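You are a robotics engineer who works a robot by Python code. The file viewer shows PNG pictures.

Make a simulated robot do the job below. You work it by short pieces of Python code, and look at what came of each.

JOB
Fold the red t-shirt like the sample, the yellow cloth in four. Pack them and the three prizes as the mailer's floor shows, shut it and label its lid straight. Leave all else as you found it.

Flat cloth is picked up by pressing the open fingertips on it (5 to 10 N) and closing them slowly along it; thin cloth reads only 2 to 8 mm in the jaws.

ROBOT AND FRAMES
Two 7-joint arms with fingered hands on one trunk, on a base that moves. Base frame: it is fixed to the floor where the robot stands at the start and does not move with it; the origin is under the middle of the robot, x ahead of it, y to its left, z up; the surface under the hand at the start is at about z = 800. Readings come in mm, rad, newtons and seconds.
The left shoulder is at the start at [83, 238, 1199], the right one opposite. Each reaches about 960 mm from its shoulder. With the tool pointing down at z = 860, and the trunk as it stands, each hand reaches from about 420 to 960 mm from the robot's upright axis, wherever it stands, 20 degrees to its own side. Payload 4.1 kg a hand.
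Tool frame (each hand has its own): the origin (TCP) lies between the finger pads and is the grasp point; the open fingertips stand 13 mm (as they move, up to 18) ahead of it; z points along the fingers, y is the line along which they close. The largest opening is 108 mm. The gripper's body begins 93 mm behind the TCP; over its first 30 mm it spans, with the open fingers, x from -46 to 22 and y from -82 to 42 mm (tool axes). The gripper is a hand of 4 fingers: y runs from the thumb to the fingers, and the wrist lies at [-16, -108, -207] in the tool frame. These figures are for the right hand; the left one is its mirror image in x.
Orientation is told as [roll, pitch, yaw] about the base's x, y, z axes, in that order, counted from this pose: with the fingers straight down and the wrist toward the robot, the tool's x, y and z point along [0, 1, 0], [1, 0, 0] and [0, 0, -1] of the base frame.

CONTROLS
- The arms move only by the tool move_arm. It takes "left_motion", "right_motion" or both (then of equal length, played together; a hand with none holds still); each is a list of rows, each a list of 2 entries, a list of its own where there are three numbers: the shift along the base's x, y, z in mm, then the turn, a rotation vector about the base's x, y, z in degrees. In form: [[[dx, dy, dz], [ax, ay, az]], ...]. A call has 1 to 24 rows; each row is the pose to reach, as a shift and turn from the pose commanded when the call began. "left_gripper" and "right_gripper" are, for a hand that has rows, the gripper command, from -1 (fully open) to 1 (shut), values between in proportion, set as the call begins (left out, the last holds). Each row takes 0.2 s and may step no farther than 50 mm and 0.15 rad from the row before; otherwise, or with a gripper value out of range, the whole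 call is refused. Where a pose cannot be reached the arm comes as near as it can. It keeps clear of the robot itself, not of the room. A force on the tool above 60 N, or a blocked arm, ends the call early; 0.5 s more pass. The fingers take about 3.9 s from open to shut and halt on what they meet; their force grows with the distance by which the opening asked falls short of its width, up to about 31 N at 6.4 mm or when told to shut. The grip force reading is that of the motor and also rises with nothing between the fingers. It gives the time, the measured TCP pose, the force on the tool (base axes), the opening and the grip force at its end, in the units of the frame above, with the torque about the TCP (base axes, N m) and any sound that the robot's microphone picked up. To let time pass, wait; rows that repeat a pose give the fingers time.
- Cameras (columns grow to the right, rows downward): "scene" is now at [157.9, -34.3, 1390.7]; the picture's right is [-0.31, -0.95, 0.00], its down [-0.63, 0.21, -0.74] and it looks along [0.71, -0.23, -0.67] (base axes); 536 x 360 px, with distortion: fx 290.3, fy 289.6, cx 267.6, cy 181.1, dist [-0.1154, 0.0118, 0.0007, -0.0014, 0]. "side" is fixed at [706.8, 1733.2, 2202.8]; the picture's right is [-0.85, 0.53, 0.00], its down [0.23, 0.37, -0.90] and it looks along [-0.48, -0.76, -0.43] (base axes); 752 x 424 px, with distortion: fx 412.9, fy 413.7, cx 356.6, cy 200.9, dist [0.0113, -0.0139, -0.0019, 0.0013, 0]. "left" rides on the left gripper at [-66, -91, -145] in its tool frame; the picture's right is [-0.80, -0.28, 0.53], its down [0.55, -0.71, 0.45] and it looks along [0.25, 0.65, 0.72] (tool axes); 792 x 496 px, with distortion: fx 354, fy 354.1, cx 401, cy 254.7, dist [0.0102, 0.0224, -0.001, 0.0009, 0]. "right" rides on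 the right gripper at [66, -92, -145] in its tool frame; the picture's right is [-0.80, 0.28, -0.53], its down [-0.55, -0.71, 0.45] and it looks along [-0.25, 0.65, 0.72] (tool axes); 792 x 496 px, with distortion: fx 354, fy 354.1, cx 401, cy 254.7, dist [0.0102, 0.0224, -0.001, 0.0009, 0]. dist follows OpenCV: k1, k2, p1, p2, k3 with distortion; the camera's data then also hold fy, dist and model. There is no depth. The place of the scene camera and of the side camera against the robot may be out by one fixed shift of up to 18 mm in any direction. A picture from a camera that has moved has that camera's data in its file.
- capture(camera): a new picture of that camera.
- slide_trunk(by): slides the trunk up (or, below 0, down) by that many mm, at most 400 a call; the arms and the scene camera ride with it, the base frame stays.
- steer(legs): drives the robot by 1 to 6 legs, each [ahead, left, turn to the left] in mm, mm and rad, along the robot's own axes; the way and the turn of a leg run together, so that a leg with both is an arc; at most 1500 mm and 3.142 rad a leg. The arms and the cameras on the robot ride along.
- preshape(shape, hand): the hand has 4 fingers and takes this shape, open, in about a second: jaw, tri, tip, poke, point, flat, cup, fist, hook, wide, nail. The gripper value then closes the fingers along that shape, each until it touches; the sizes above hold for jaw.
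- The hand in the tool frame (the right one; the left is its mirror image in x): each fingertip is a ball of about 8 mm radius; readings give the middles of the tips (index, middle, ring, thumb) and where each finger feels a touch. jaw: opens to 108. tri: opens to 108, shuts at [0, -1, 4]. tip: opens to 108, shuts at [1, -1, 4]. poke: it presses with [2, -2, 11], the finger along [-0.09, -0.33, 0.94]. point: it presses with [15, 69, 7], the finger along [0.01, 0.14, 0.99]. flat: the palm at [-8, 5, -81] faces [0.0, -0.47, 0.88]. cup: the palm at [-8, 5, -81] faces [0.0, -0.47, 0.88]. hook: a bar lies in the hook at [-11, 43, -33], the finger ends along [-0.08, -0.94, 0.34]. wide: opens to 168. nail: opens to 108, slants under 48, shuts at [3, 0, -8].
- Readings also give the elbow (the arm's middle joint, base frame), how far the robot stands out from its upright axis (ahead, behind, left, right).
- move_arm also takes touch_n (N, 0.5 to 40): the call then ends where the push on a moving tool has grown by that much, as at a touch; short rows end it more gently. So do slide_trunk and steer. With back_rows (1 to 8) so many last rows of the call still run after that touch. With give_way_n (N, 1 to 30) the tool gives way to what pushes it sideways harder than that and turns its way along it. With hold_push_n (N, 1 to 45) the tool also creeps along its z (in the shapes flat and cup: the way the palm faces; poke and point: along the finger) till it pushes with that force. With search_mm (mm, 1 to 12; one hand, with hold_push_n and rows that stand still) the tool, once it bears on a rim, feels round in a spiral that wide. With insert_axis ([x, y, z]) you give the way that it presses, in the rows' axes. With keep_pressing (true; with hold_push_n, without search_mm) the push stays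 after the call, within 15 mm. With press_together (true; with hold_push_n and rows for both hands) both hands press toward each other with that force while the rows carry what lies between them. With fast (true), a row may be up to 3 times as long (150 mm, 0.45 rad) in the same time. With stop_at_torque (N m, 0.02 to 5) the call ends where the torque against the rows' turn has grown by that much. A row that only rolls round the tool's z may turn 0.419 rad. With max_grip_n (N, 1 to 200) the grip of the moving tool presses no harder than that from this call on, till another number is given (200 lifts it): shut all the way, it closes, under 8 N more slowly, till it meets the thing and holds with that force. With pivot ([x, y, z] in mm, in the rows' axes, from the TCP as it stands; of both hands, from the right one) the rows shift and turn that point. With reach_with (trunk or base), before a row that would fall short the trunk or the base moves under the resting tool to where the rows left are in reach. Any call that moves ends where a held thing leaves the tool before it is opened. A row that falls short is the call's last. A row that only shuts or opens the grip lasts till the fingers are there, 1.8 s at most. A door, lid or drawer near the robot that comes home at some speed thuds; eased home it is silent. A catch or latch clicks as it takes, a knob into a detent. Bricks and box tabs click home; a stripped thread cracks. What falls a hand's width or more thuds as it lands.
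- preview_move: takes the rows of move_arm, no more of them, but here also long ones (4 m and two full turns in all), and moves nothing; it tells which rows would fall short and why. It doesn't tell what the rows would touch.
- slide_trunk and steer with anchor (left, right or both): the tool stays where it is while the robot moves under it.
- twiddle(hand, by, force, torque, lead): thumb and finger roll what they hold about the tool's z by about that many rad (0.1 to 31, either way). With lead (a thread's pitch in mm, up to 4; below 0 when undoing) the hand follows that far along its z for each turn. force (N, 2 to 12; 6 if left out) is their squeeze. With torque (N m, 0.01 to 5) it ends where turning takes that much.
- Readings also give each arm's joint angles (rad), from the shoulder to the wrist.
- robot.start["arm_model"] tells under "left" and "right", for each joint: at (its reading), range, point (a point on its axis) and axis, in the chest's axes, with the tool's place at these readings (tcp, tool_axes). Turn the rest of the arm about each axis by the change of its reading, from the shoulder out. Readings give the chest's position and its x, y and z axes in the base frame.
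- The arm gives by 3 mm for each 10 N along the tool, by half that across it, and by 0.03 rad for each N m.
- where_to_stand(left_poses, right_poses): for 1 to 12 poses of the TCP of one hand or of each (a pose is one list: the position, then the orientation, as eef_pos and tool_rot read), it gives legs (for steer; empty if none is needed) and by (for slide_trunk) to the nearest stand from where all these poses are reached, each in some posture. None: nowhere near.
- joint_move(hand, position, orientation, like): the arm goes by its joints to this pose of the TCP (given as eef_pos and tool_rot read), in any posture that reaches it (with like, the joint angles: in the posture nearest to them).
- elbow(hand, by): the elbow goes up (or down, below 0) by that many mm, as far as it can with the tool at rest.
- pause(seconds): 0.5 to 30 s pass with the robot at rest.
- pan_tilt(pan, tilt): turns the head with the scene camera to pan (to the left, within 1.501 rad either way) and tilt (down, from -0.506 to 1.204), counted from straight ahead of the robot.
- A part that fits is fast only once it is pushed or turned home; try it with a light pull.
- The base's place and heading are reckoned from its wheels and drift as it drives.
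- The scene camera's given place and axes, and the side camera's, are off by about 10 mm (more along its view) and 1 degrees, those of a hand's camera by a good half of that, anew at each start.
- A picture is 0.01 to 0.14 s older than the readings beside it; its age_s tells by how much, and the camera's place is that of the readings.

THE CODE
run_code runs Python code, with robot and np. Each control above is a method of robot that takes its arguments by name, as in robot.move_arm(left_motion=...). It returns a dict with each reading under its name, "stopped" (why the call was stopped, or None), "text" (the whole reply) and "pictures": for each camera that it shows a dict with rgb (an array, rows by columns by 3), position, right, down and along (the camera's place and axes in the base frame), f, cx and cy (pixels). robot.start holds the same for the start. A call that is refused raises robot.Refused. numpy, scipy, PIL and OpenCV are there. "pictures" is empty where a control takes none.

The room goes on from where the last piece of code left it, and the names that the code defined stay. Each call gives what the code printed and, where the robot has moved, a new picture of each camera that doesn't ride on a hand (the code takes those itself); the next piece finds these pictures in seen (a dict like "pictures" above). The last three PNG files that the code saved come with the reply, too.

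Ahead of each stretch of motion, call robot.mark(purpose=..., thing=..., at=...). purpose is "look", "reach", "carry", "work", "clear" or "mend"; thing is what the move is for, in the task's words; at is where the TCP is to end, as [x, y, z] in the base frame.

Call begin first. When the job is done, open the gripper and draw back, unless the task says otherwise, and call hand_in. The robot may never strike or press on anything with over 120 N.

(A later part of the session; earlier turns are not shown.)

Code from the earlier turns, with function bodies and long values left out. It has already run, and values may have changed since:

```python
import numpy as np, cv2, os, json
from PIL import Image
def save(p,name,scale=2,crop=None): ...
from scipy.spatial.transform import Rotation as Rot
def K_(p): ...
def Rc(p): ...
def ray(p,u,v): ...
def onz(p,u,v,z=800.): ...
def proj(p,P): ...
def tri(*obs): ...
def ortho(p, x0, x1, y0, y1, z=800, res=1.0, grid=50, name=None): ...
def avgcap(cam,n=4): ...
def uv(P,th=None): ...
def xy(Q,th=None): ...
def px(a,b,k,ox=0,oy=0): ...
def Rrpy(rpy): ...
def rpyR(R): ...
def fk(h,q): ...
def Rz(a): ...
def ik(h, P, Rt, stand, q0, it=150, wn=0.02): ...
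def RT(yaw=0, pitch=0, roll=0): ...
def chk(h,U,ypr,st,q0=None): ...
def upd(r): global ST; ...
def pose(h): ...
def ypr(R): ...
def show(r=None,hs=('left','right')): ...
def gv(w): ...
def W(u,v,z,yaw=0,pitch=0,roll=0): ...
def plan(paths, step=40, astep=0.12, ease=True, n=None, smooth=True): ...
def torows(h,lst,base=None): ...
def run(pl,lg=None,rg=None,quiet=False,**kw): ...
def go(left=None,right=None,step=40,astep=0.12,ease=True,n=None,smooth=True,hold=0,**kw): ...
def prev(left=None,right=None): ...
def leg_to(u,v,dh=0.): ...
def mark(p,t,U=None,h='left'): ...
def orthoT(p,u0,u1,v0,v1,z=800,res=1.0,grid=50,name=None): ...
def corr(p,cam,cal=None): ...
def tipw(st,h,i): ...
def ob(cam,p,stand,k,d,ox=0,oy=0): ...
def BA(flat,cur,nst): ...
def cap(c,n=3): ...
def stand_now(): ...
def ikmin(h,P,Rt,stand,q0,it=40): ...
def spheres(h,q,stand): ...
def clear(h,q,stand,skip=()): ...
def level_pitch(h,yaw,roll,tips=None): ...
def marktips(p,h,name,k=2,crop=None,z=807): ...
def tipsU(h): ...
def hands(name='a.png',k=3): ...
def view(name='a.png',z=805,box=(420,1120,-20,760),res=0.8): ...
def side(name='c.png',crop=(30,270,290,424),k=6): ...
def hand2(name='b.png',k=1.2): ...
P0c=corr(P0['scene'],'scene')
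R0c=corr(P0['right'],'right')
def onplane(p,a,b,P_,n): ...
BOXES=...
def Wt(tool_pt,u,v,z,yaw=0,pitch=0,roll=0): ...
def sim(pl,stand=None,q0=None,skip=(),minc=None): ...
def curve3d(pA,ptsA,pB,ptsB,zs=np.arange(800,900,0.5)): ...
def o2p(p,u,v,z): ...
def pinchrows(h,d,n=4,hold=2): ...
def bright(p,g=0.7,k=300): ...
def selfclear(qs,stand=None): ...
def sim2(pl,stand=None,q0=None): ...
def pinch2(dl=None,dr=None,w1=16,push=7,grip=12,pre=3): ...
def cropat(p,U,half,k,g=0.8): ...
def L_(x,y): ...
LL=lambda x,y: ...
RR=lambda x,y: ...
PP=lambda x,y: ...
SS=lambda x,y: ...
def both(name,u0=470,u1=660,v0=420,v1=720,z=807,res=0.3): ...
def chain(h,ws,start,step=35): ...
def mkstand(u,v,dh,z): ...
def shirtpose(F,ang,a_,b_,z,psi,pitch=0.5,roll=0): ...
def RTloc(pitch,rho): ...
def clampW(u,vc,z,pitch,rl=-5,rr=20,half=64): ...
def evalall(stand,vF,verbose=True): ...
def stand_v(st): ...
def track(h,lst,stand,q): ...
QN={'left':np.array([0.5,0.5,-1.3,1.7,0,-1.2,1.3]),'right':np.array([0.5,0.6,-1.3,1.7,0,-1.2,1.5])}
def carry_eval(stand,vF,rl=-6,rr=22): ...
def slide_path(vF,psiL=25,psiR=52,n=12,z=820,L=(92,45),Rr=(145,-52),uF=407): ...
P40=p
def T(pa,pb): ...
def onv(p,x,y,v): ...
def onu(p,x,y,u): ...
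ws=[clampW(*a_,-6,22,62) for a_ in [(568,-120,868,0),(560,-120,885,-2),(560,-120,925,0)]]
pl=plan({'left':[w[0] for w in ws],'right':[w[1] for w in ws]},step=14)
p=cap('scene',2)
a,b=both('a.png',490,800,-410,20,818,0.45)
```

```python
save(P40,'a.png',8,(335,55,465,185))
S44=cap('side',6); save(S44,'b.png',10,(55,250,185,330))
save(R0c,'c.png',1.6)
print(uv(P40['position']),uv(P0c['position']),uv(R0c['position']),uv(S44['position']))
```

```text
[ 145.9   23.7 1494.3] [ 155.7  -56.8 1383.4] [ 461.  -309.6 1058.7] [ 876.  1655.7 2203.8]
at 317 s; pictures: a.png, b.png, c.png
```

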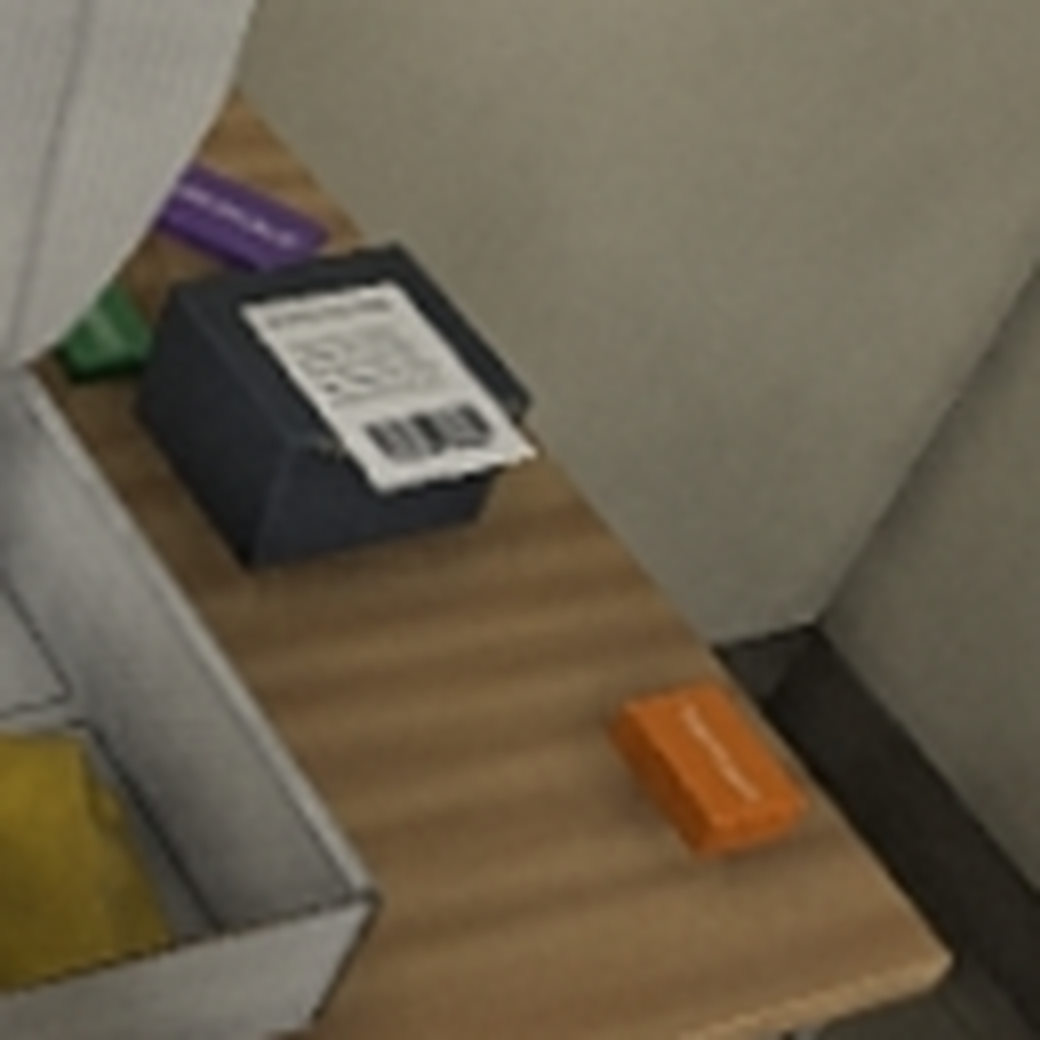

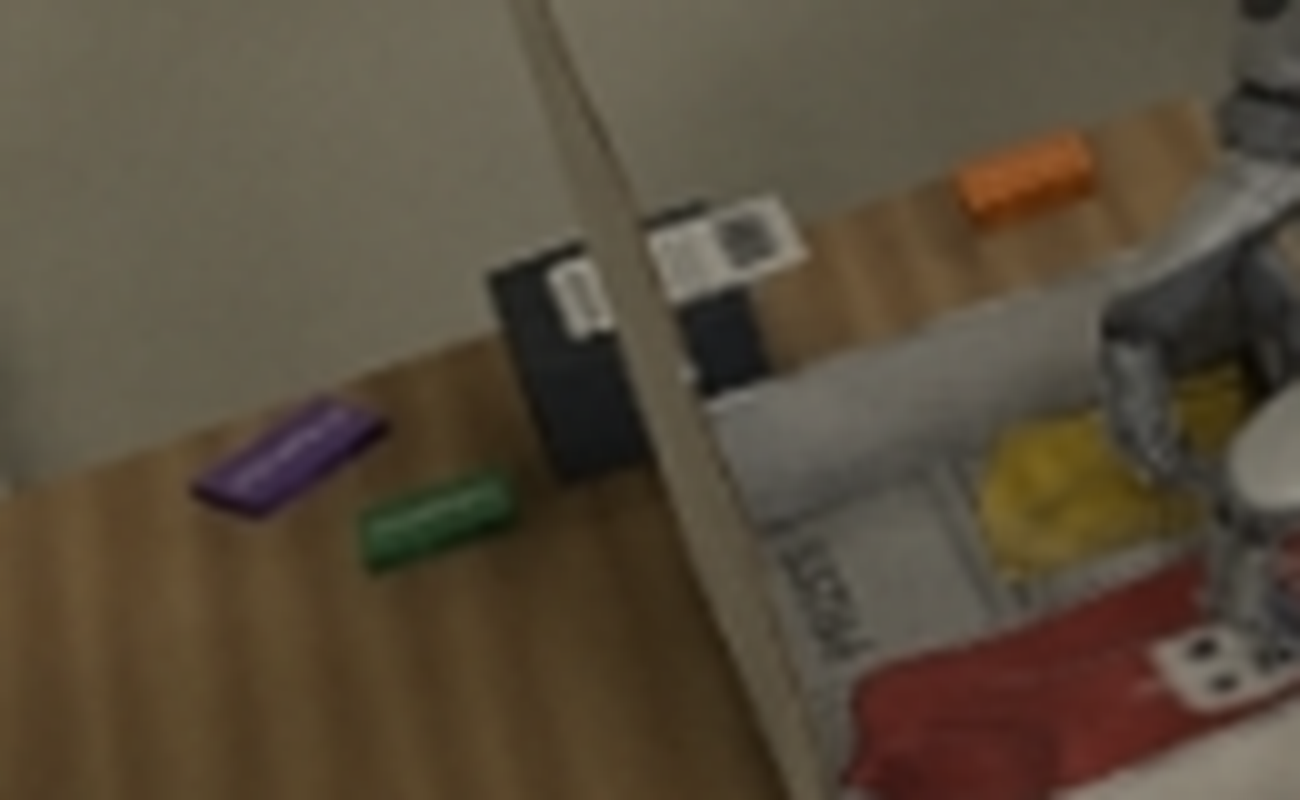

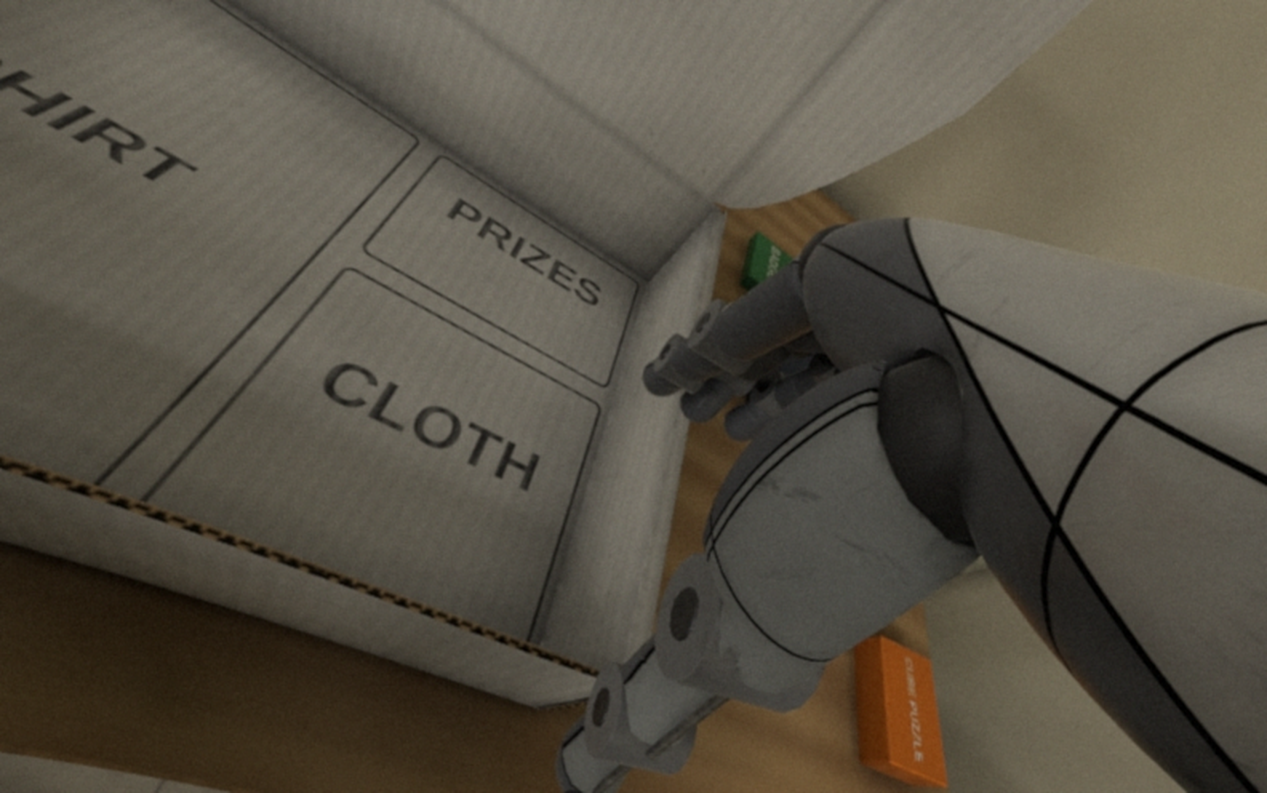

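```python
def sc(x,y): return (P40,*px(x,y,8,335,55))
def sd(x,y): return (S44,*px(x,y,10,55,250))
def O(o,z): return uv(onz(*o,z)).round().tolist()
print('table corner',O(sc(950,960),802),O(sc(720,655),802),O(sc(235,90),802),'side',O(sd(1200,97),802),O(sd(0,495),802))
print('box FR top',O(sc(375,895),885),'bot',O(sc(318,1020),802))
print('orange bottom',O(sc(612,735),802),O(sc(703,857),802),O(sc(787,833),802),' side',O(sd(982,228),802),O(sd(1093,190),802))
for z in (822,828): print('orange top',z,[O(sc(*q_),z) for q_ in [(625,705),(712,683),(805,803),(717,828)]])
print('orange R0',[uv(onz(R0c,*px(*q_,1.6),z)).round().tolist() for q_,z in [((878,633),826),((931,660),826),((947,788),826),((886,772),826),((858,762),802)]])
print('green bottom',O(sc(75,382),802),O(sc(150,372),802),'side',O(sd(372,575),802),O(sd(520,522),802),'top',[O(sd(*q_),816) for q_ in [(357,515),(497,468),(515,503),(370,555)]])
print('purple side top',[O(sd(*q_),814) for q_ in [(192,485),(325,393),(388,418),(255,508)]],'scene',[O(sc(*q_),814) for q_ in [(195,160),(328,232),(150,225)]])
print('printer bottom',O(sc(137,410),802),O(sc(253,570),802),O(sc(478,520),802),'side',O(sd(562,485),802))
for a_,b_ in [((243,305),(575,340)),((395,282),(548,268)),((536,452),(775,197)),((378,493),(808,255)),((395,244),(487,272)),((528,400),(700,202))]:
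    X,e=tri(sc(*a_),sd(*b_)); print(uv(X),e)
```

```text
table corner [468.0, -680.0, 802.0] [635.0, -683.0, 802.0] [1063.0, -674.0, 802.0] side [454.0, -677.0, 802.0] [1064.0, -677.0, 802.0]
box FR top [512.0, -408.0, 885.0] bot [515.0, -416.0, 802.0]
orange bottom [608.0, -608.0, 802.0] [541.0, -608.0, 802.0] [542.0, -651.0, 802.0]  side [594.0, -615.0, 802.0] [533.0, -616.0, 802.0]
orange top 822 [[608.0, -605.0, 822.0], [608.0, -649.0, 822.0], [542.0, -649.0, 822.0], [541.0, -605.0, 822.0]]
orange top 828 [[603.0, -599.0, 828.0], [604.0, -643.0, 828.0], [538.0, -643.0, 828.0], [537.0, -599.0, 828.0]]
orange R0 [[598.0, -597.0, 826.0], [598.0, -644.0, 826.0], [531.0, -643.0, 826.0], [527.0, -596.0, 826.0], [533.0, -603.0, 802.0]]
green bottom [867.0, -484.0, 802.0] [865.0, -521.0, 802.0] side [920.0, -486.0, 802.0] [852.0, -487.0, 802.0] top [[918.0, -522.0, 816.0], [854.0, -521.0, 816.0], [851.0, -484.0, 816.0], [917.0, -483.0, 816.0]]
purple side top [[982.0, -605.0, 814.0], [916.0, -651.0, 814.0], [892.0, -606.0, 814.0], [959.0, -564.0, 814.0]] scene [[996.0, -611.0, 814.0], [926.0, -648.0, 814.0], [952.0, -563.0, 814.0]]
printer bottom [842.0, -503.0, 802.0] [734.0, -505.0, 802.0] [736.0, -621.0, 802.0] side [829.0, -507.0, 802.0]
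[ 804.9 -511.9  884.3] [3.3, 3.3]
[ 803.8 -586.4  885.3] [1.8, 1.8]
[ 693.  -587.3  883.8] [2.6, 2.6]
[ 690.6 -512.9  883.9] [0.2, 0.2]
[ 829.9 -603.   883.9] [1.1, 1.1]
[ 725.9 -606.6  881.9] [0.6, 0.6]
at 317 s; pictures: none, as the robot has not moved
```

```python
print('skirting corner',O(sc(815,625),100),O(sc(815,625),0),O(sc(1040,895),100))
print('other table legs',[uv(onz(S44,*px(*q_,4,0,200),0)).round().tolist() for q_ in [(885,470),(790,337)]])
BOXES['table']=((450,-682,770),(1095,905,802)); BOXES['printer']=((688,-622,802),(838,-498,887))
BOXES['wF']=((502,-410,802),(508,7,886))
def RY(yaw,pitch=0,rho=0): return RT(yaw,pitch,0)@Rot.from_rotvec([0,np.radians(rho),0]).as_matrix()
print(ypr(RY(90,0,15)),uv(RY(90,0,15)[:,2]*100),uv(RY(0,0,15)[:,2]*100))
tests={'green':(xy([890,-503,816]),RY(90,0,-15)),'green place':(xy([730,-271,819]),RY(90,0,-15)),'purple':(xy([940,-607,815]),RY(33,0,0)),'purple place':(xy([728,-362,818]),RY(0,0,0)),'orange':(xy([567,-627,817]),RY(0,0,0)),'orange place':(xy([728,-318,820]),RY(0,0,0))}
for stv in [(140,-300,0,1329),(140,-300,0,1230),(150,-220,0,1250),(100,-380,0,1250)]:
    print(stv); st=mkstand(*stv)
    for k,(P_,R_) in tests.items():
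        q=QN['right'].copy(); lst=chain('right',[(P_+[0,0,150],R_),(P_,R_)],(xy([stv[0]+520,stv[1]-240,1000]),RY(0,10,0)))
        em,qs=track('right',lst,st,q); c=clear('right',qs[-1],st)
        print('  ',k,'err %.0f'%em,qs[-1].round(2).tolist(),{b:v for b,v in c.items() if v[0]<40})
```

```text
skirting corner [1140.0, -1510.0, 100.0] [1212.0, -1620.0, 0.0] [828.0, -1515.0, 100.0]
other table legs [[170.0, -965.0, 0.0], [173.0, -1499.0, 0.0]]
[90. -0. 15.] [-25.9  -0.  -96.6] [  0.   25.9 -96.6]
(140, -300, 0, 1329)
   green err 0 [1.04, 0.58, -1.28, 0.84, 2.07, -0.79, -1.61] {'printer': (15, 'hand')}
   green place err 0 [1.08, 0.55, -1.73, 1.59, 0.79, -0.37, 0.04] {'lid': (21, 'wrist'), 'wing_hi': (21, 'wrist'), 'wing_lo': (27, 'hand'), 'wB': (33, 'hand')}
   purple err 0 [1.0, 0.57, -1.2, 0.67, 1.73, -0.58, -0.55] {}
   purple place err 0 [0.67, 0.52, -1.31, 1.71, 0.12, -1.27, 1.48] {'lid': (-5, 'hand'), 'wing_lo': (0, 'hand'), 'wR': (-6, 'hand'), 'wB': (3, 'hand')}
   orange err 7 [0.14, 1.18, -1.13, 2.11, -0.13, -0.91, 1.52] {}
   orange place err 0 [0.71, 0.43, -1.34, 1.66, 0.13, -1.31, 1.52] {'lid': (-5, 'hand'), 'wing_lo': (-1, 'hand'), 'wR': (36, 'hand'), 'wB': (4, 'hand')}
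(140, -300, 0, 1230)
   green err 17 [1.06, 0.76, -1.18, 1.19, 1.86, -0.84, -1.29] {'printer': (15, 'hand')}
   green place err 39 [1.06, 0.64, -1.44, 1.82, 0.94, -0.66, -0.12] {'lid': (20, 'wrist'), 'wing_hi': (20, 'wrist'), 'wing_lo': (27, 'hand'), 'wB': (33, 'hand')}
   purple err 0 [0.99, 0.78, -1.11, 1.08, 1.43, -0.7, -0.18] {}
   purple place err 21 [0.79, 0.61, -1.27, 1.95, 0.28, -1.46, 1.49] {'lid': (-5, 'hand'), 'wing_lo': (0, 'hand'), 'wR': (-6, 'hand'), 'wB': (3, 'hand')}
   orange err 130 [0.05, 1.26, -0.86, 2.38, 0.1, -1.08, 1.33] {}
   orange place err 24 [0.85, 0.51, -1.32, 1.89, 0.29, -1.49, 1.54] {'lid': (-5, 'hand'), 'wing_lo': (-1, 'hand'), 'wR': (36, 'hand'), 'wB': (4, 'hand')}
(150, -220, 0, 1250)
   green err 1 [1.01, 0.83, -1.15, 1.1, 1.99, -0.9, -1.51] {'printer': (15, 'hand')}
   green place err 24 [1.02, 0.82, -1.51, 1.89, 0.97, -0.55, -0.19] {'lid': (20, 'wrist'), 'wing_hi': (20, 'wrist'), 'wing_lo': (27, 'hand'), 'wB': (33, 'hand')}
   purple err 0 [0.97, 0.81, -1.07, 0.92, 1.65, -0.71, -0.49] {}
   purple place err 0 [0.66, 0.77, -1.21, 2.01, 0.23, -1.34, 1.42] {'lid': (-5, 'hand'), 'wing_lo': (0, 'hand'), 'wR': (-6, 'hand'), 'wB': (3, 'hand')}
   orange err 68 [-0.03, 1.47, -0.89, 2.24, 0.01, -0.74, 1.49] {}
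   orange place err 5 [0.72, 0.68, -1.26, 1.98, 0.23, -1.4, 1.46] {'lid': (-5, 'hand'), 'wing_lo': (-1, 'hand'), 'wR': (36, 'hand'), 'wB': (4, 'hand')}
(100, -380, 0, 1250)
   green err 0 [1.14, 0.49, -1.18, 0.85, 1.88, -0.86, -1.37] {'printer': (15, 'hand')}
   green place err 18 [1.16, 0.42, -1.52, 1.52, 1.05, -0.58, -0.15] {'lid': (20, 'wrist'), 'wing_hi': (20, 'wrist'), 'wing_lo': (27, 'hand'), 'wB': (33, 'hand')}
   purple err 0 [1.09, 0.53, -1.13, 0.77, 1.45, -0.68, -0.25] {}
   purple place err 8 [0.9, 0.4, -1.32, 1.67, 0.31, -1.39, 1.51] {'lid': (-5, 'hand'), 'wing_lo': (0, 'hand'), 'wR': (-6, 'hand'), 'wB': (3, 'hand')}
   orange err 75 [0.28, 1.02, -1.04, 2.3, 0.08, -1.27, 1.35] {}
   orange place err 10 [0.94, 0.3, -1.35, 1.59, 0.32, -1.41, 1.54] {'lid': (-5, 'hand'), 'wing_lo': (-1, 'hand'), 'wR': (36, 'hand'), 'wB': (4, 'hand')}
at 317 s; pictures: none, as the robot has not moved
```

```python
BOXES['rtable']=((-1000,-1520,0),(210,-945,1000))
pl=plan({'left':[W(562,-55,935,0,2,-4),W(530,110,1000,0,12,0),W(470,375,990,0,20,0)],'right':[(xy([562,-184,935]),RY(0,2,14)),W(570,-225,990,0,6,4),W(580,-262,1005,0,8,0)]})
q=sim(pl,minc=5); sim2(pl)
st1=mkstand(120,-330,0,1329)
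for h in ('left','right'): print(h,{b:v for b,v in clear(h,q[h],st1).items() if v[0]<150})
mark('clear','red t-shirt',[470,375,990])
r=run(pl)
if not r['stopped']:
    mark('reach','prizes',[697,-647,1005])
    r=upd(robot.steer(legs=[leg_to(120,-330)])); show(r)
P45=cap('scene',4); save(P45,'a.png',2)
B45=cap('right',3); save(B45,'b.png',2)
```

```text
left rows 16 maxerr 0 q [0.16, 1.39, -1.03, 2.41, -0.36, -1.04, 1.7] elb [ 125.  665. 1238.] {}
right rows 16 maxerr 0 q [0.96, 1.4, -1.56, 2.22, 0.2, -0.92, 1.69] elb [ 255. -528. 1325.] {}
self (-1, 'cam', 'cam', 2)
left {}
right {}
t 321.2 stopped: None | base [ 3. 55.] -0.001 chest z 1327.8
  left uvz [469.6 375.7 990.3] ypr [-0.1 20.2  0.1] F [-0.1 -1.2  1.2] w 25.8 g 0.1 elb [ 119.  665. 1235.] q [0.13, 1.38, -1.0, 2.42, -0.37, -1.03, 1.69]
  right uvz [ 579.9 -261.3 1005.2] ypr [0.  7.9 0.3] F [ 1.3 -0.8  0.7] w 27.7 g 0.0 elb [ 258. -527. 1336.] q [1.02, 1.42, -1.64, 2.23, 0.18, -0.9, 1.74]
    left joints allow a turn about the tool's z of : [5.76, -1.047]
    right joints allow a turn about the tool's z of : [1.571, -6.283]
t 323.9 stopped: None | base [ 123. -317.] -0.004 chest z 1327.8
  left uvz [589.9  -1.5 989.7] ypr [-0.2 20.2 -0. ] F [ 1.  -1.7  0.5] w 25.8 g 0.2 elb [ 241.  288. 1234.] q [0.13, 1.38, -1.0, 2.42, -0.37, -1.04, 1.69]
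  right uvz [ 697.5 -638.9 1005.9] ypr [-0.1  7.9  0. ] F [-0.9 -1.   0. ] w 27.7 g 0.1 elb [ 375. -904. 1337.] q [1.02, 1.42, -1.64, 2.23, 0.18, -0.9, 1.74]
at 324 s; pictures: scene, side, a.png, b.png
```

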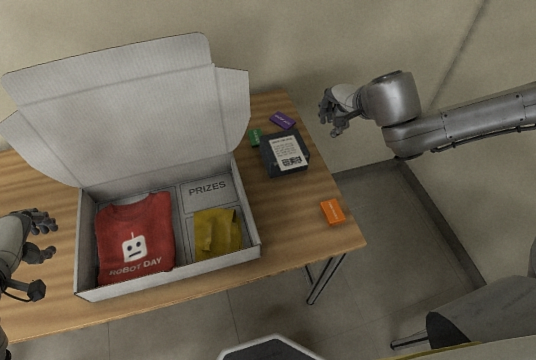

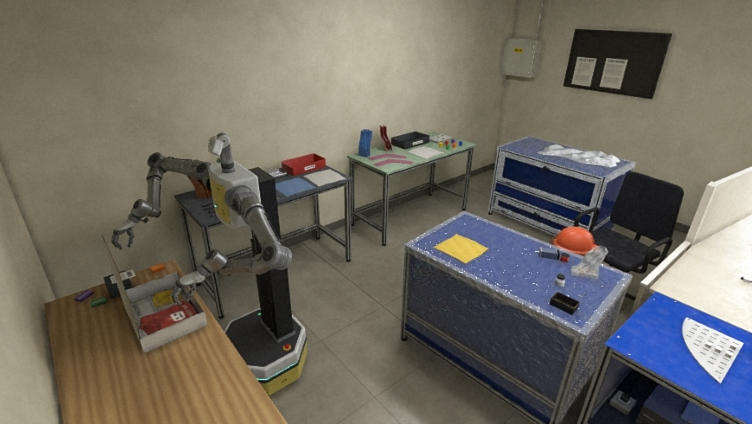

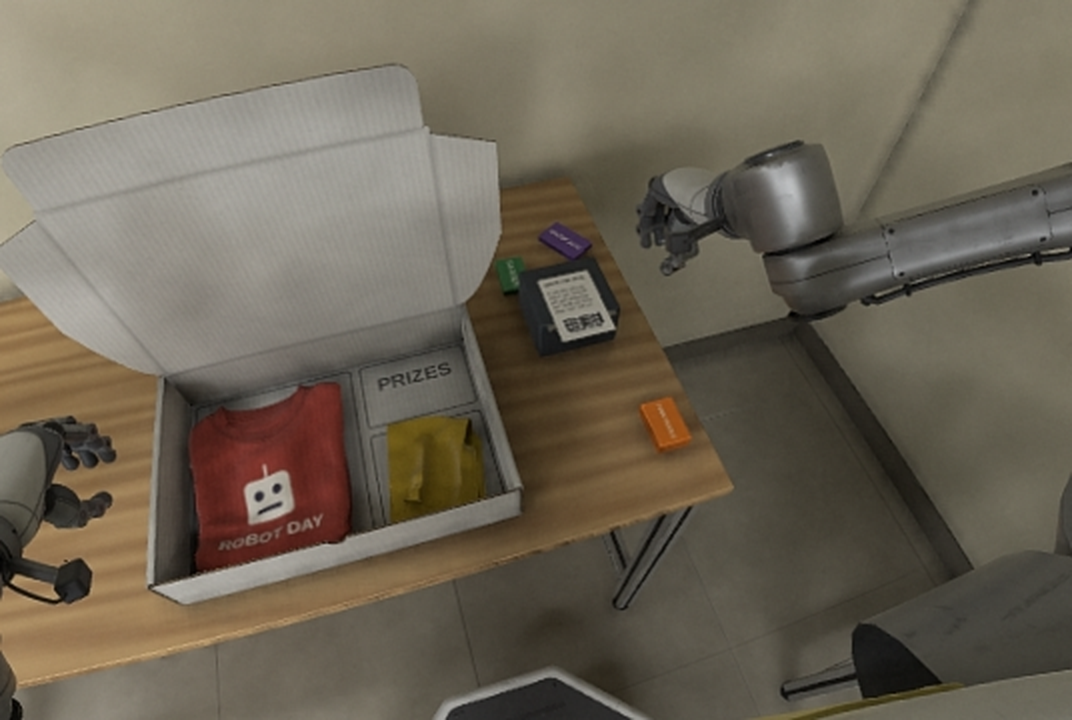

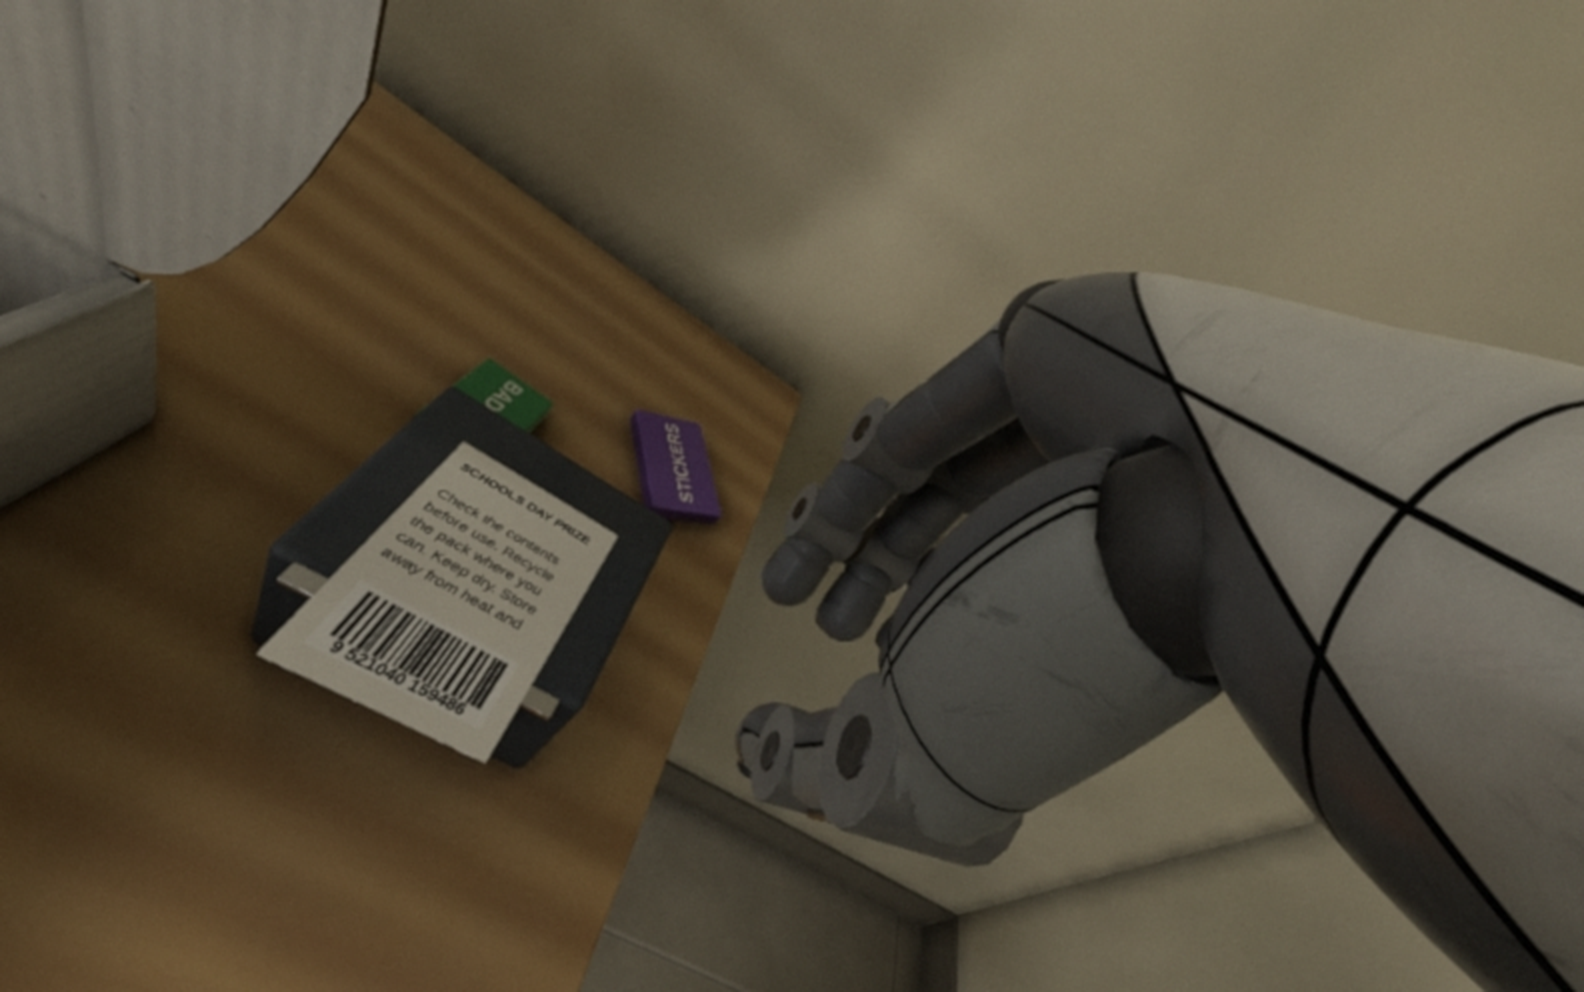

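```python
orthoT(P45,480,1020,-700,-200,805,0.5,25,'a.png')
save(bright(B45,0.7,330),'b.png',8,(210,165,380,275))
save(P45,'c.png',10,(235,100,325,185))
```

```text
at 324 s; pictures: a.png, b.png, c.png
```

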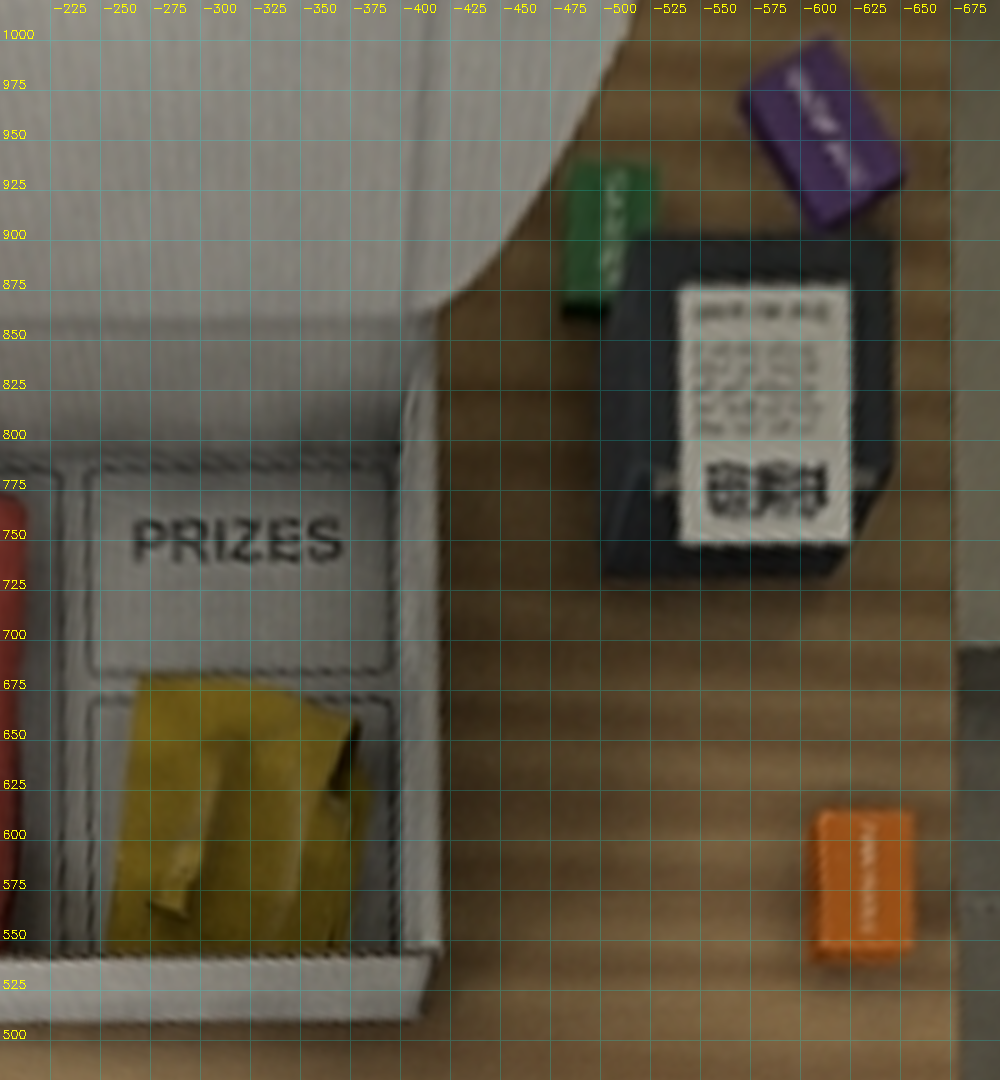

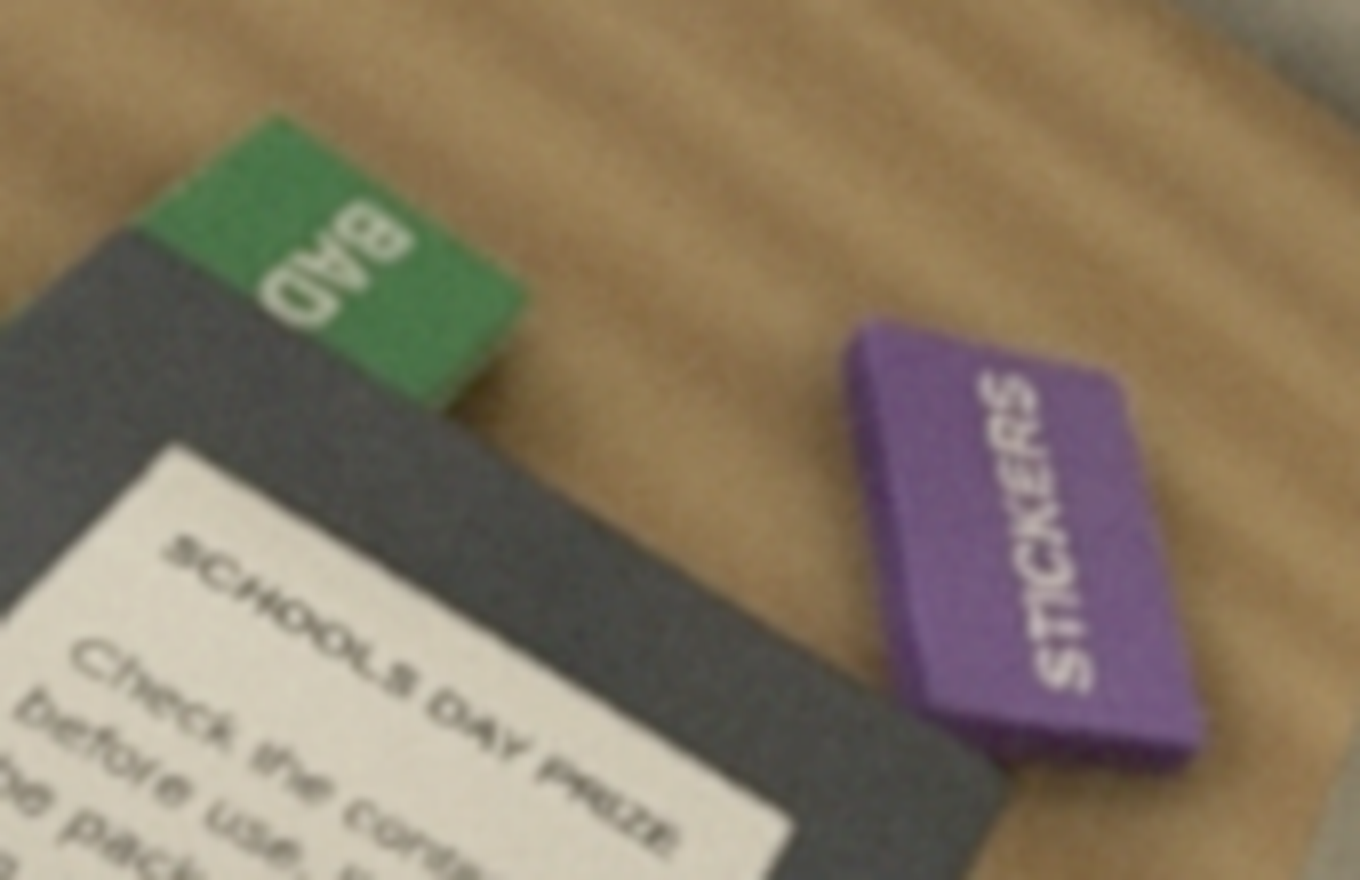

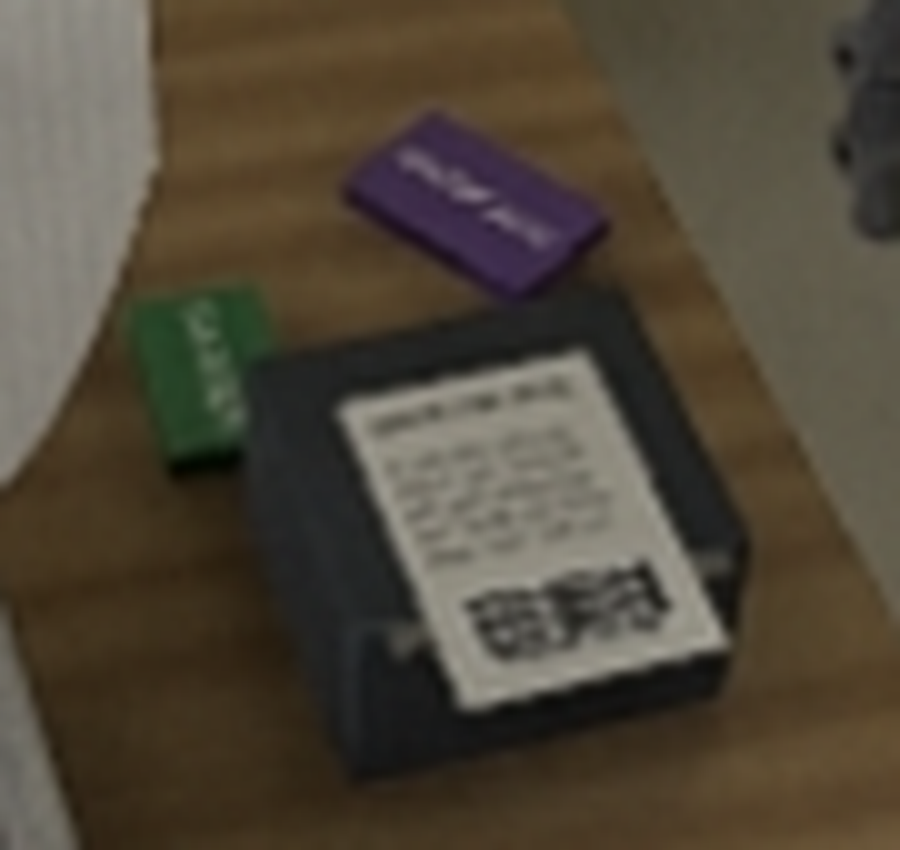

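```python
def hb(x,y): return (B45,*px(x,y,8,210,165))
def hb2(x,y): return (B45,*px(x,y,2))
def sc(x,y): return (P45,*px(x,y,10,235,100))
for nm,a_,b_ in [('pur FL',(868,318),(340,178)),('pur FR',(1120,368),(435,108)),('pur NR',(1208,742),(612,220)),('pur NL',(925,708),(513,288)),('gr FL',(278,108),(125,297)),('gr FR',(530,290),(255,283)),('lab FL',(175,443),(335,405)),('lab FR',(797,822),(587,350))]:
    X,e=tri(hb(*a_),sc(*b_)); print(nm,uv(X),e)
for nm,a_,b_ in [('lab NL',(257,654),(462,712)),('lab NR',(488,763),(730,645)),('prn NL',(272,547),(355,620)),('prn FL',(453,389),(250,362)),('prn FR',(669,522),(618,283))]:
    X,e=tri(hb2(*a_),sc(*b_)); print(nm,uv(X),e)
print('pur bottom NR',O(hb(1192,775),802),'FL',O(hb(840,355),802))
for z in (810,812,815): print(z,[O(hb(*q_),z) for q_ in [(868,318),(1120,368),(1208,742),(925,708)]])
for z in (814,818): print(z,[O(hb(*q_),z) for q_ in [(278,108),(530,290),(125,228),(430,405)]])
print('box BR bottom',O(hb2(155,420),802),O(hb2(0,507),802),'top',O(hb2(150,281),885),O(hb2(0,350),885),'table corner',O(hb2(797,388),802),O(hb2(585,980),802))
print('printer bottom',O(hb2(252,635),802),O(hb2(520,768),802))
```

```text
pur FL [ 976.6 -570.5  804.2] [1.7, 1.7]
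pur FR [ 998.5 -611.6  808.1] [1.1, 1.1]
pur NR [ 937.4 -656.1  799.7] [0.3, 0.3]
pur NL [ 910.9 -611.7  801. ] [2.9, 2.9]
gr FL [ 930.  -483.6  815. ] [2.5, 2.5]
gr FR [ 928.5 -527.   812. ] [1.5, 1.5]
lab FL [ 812.3 -519.6  875.3] [1.5, 1.5]
lab FR [ 814.2 -597.6  873.5] [1.6, 1.6]
lab NL [ 695.5 -520.6  876.8] [1.8, 1.8]
lab NR [ 695.2 -597.1  879. ] [2.1, 2.1]
prn NL [ 727.  -501.1  882.5] [3.4, 3.4]
prn FL [ 836.2 -500.8  874.2] [1.8, 1.8]
prn FR [ 837.9 -615.7  873.8] [1.4, 1.4]
pur bottom NR [926.0, -655.0, 802.0] FL [965.0, -570.0, 802.0]
810 [[967.0, -570.0, 810.0], [995.0, -611.0, 810.0], [926.0, -654.0, 810.0], [898.0, -611.0, 810.0]]
812 [[965.0, -570.0, 812.0], [992.0, -611.0, 812.0], [924.0, -653.0, 812.0], [897.0, -610.0, 812.0]]
815 [[962.0, -570.0, 815.0], [988.0, -610.0, 815.0], [921.0, -652.0, 815.0], [894.0, -610.0, 815.0]]
814 [[927.0, -484.0, 814.0], [924.0, -527.0, 814.0], [890.0, -482.0, 814.0], [893.0, -527.0, 814.0]]
818 [[923.0, -485.0, 818.0], [920.0, -528.0, 818.0], [887.0, -483.0, 818.0], [889.0, -528.0, 818.0]]
box BR bottom [792.0, -410.0, 802.0] [733.0, -409.0, 802.0] top [790.0, -411.0, 885.0] [739.0, -413.0, 885.0] table corner [1120.0, -671.0, 802.0] [666.0, -682.0, 802.0]
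printer bottom [729.0, -499.0, 802.0] [728.0, -618.0, 802.0]
at 324 s; pictures: none, as the robot has not moved
```

```python
BOXES['printer']=((690,-620,802),(838,-498,884))
def WY(u,v,z,yaw,pitch=0,rho=0): return (xy([u,v,z]),RY(yaw,pitch,rho))
pl=plan({'right':[WY(800,-600,985,42,4,-2),WY(880,-525,935,82,0,-5),WY(886,-505,885,90,0,-5)]},step=35,astep=0.14)
q=sim(pl,minc=15)
sim({'right':chain('right',[WY(886,-505,815,90,0,-5)],pl['right'][-1])},None,q)
mark('reach','prize (badge)',[886,-505,815])
r=run(pl,rg=gv(64))
B46=cap('right',3); save(B46,'b.png',2)
orthoT(B46,820,1020,-680,-440,817,0.25,10,'a.png')
```

```text
right rows 16 maxerr 0 q [1.25, 0.44, -2.39, 0.37, 0.28, 1.08, 1.07] elb [ 568. -625. 1216.] {}
right rows 2 maxerr 146 q [1.22, 0.37, -2.54, 0.4, 0.81, 1.06, 0.9] elb [ 564. -609. 1197.] {}
t 328.2 stopped: None | base [ 123. -317.] -0.004 chest z 1328.6
  right uvz [ 887.  -507.4  883.9] ypr [89.9 -0.1 -5. ] F [ 0.7 -1.3  1.4] w 61.6 g 0.2 elb [ 570. -638. 1229.] q [1.27, 0.48, -2.33, 0.45, 0.22, 1.03, 1.07]
    right joints allow a turn about the tool's z of : [3.316, 0.0]
at 328 s; pictures: scene, side, b.png, a.png
```

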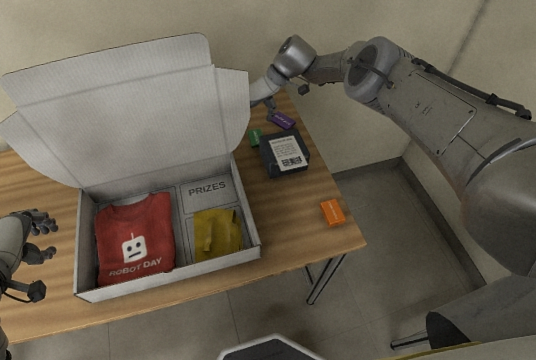

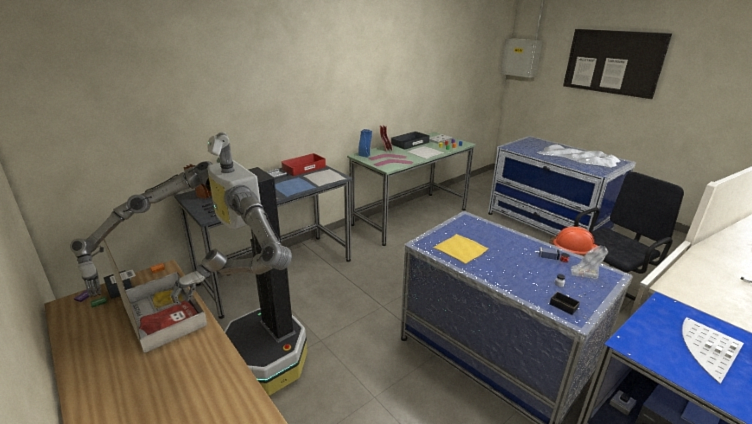

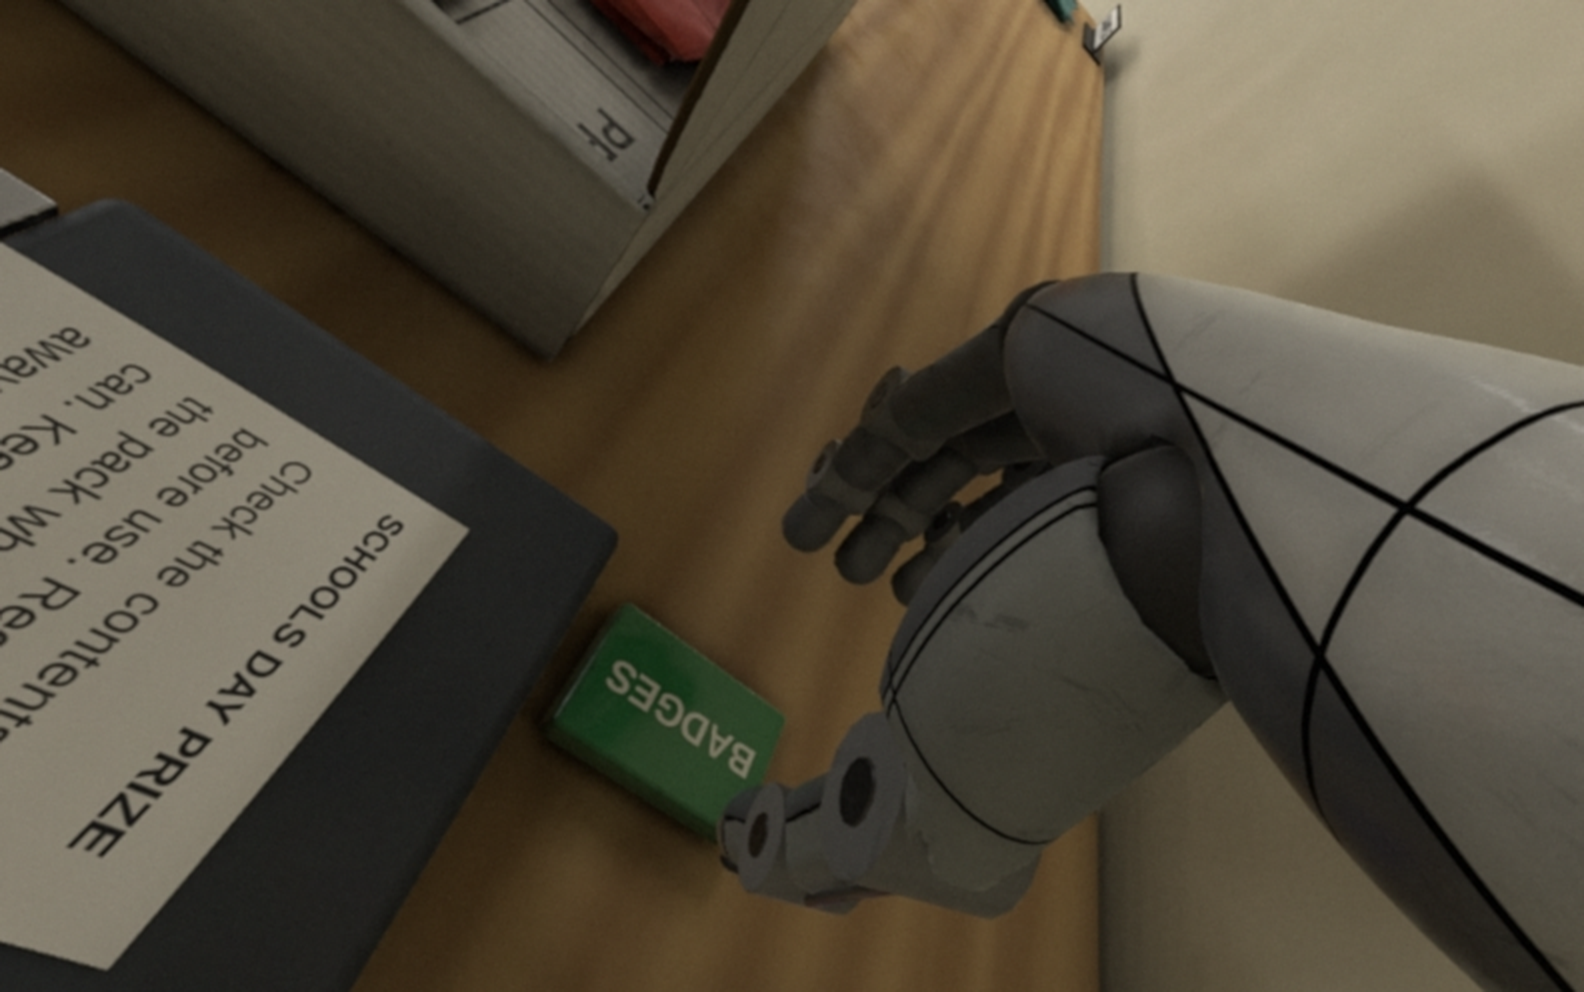

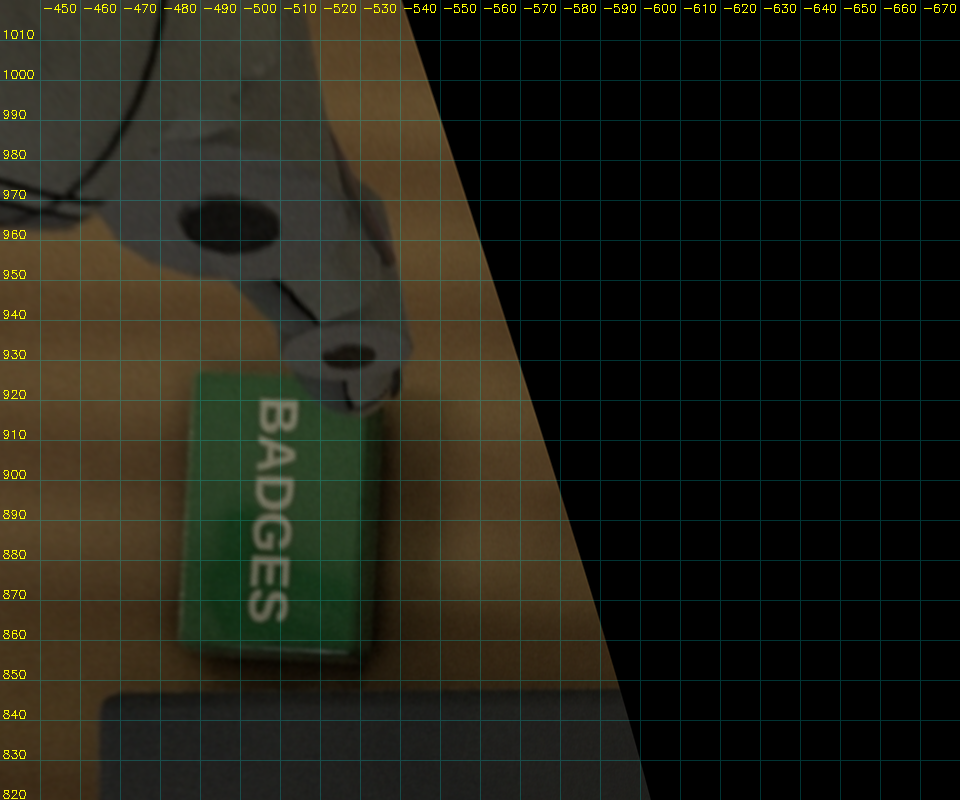

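```python
st=list(stand_now()); st[3]-=52
G1=WY(887,-508.5,816,86.5,0,-7)
sim({'right':[G1]},tuple(st))
print(tipsU('left'))
r=upd(robot.slide_trunk(by=-52)); show(r)
pl=plan({'right':[WY(887,-508.5,828,86.5,0,-7),G1]},step=8)
print(robot.preview_move(right_motion=torows('right',pl['right'],pose('right')))['text'])
```

```text
right rows 1 maxerr 0 q [1.23, 0.48, -2.26, 0.47, 0.18, 0.94, 1.07] elb [ 565. -641. 1167.] {'printer': (24, 'hand', 0)}
[[611.7, -11.5, 993.5], [611.1, 7.9, 993.4], [609.8, 25.3, 997.1], [571.4, -1.4, 979.4]]
t 329.5 stopped: None | base [ 123. -317.] -0.004 chest z 1275.6
  left uvz [590.2  -1.7 938.6] ypr [-0.3 20.2  0.1] F [0.6 0.7 0.6] w 25.8 g 0.1 elb [ 240.  288. 1183.] q [0.13, 1.39, -1.0, 2.42, -0.37, -1.04, 1.69]
  right uvz [ 887.2 -507.   832.3] ypr [89.9 -0.1 -5. ] F [ 1.  -1.8 -1.1] w 61.6 g 0.0 elb [ 571. -637. 1178.] q [1.28, 0.47, -2.35, 0.46, 0.24, 1.03, 1.07]
every row is in reach
right fingertips at the last pose, as now bent (base frame): [[923.0, -378.0, 811.0], [942.0, -376.0, 813.0], [958.0, -376.0, 819.0], [939.0, -457.0, 813.0]]
at 329 s; pictures: scene, side
```

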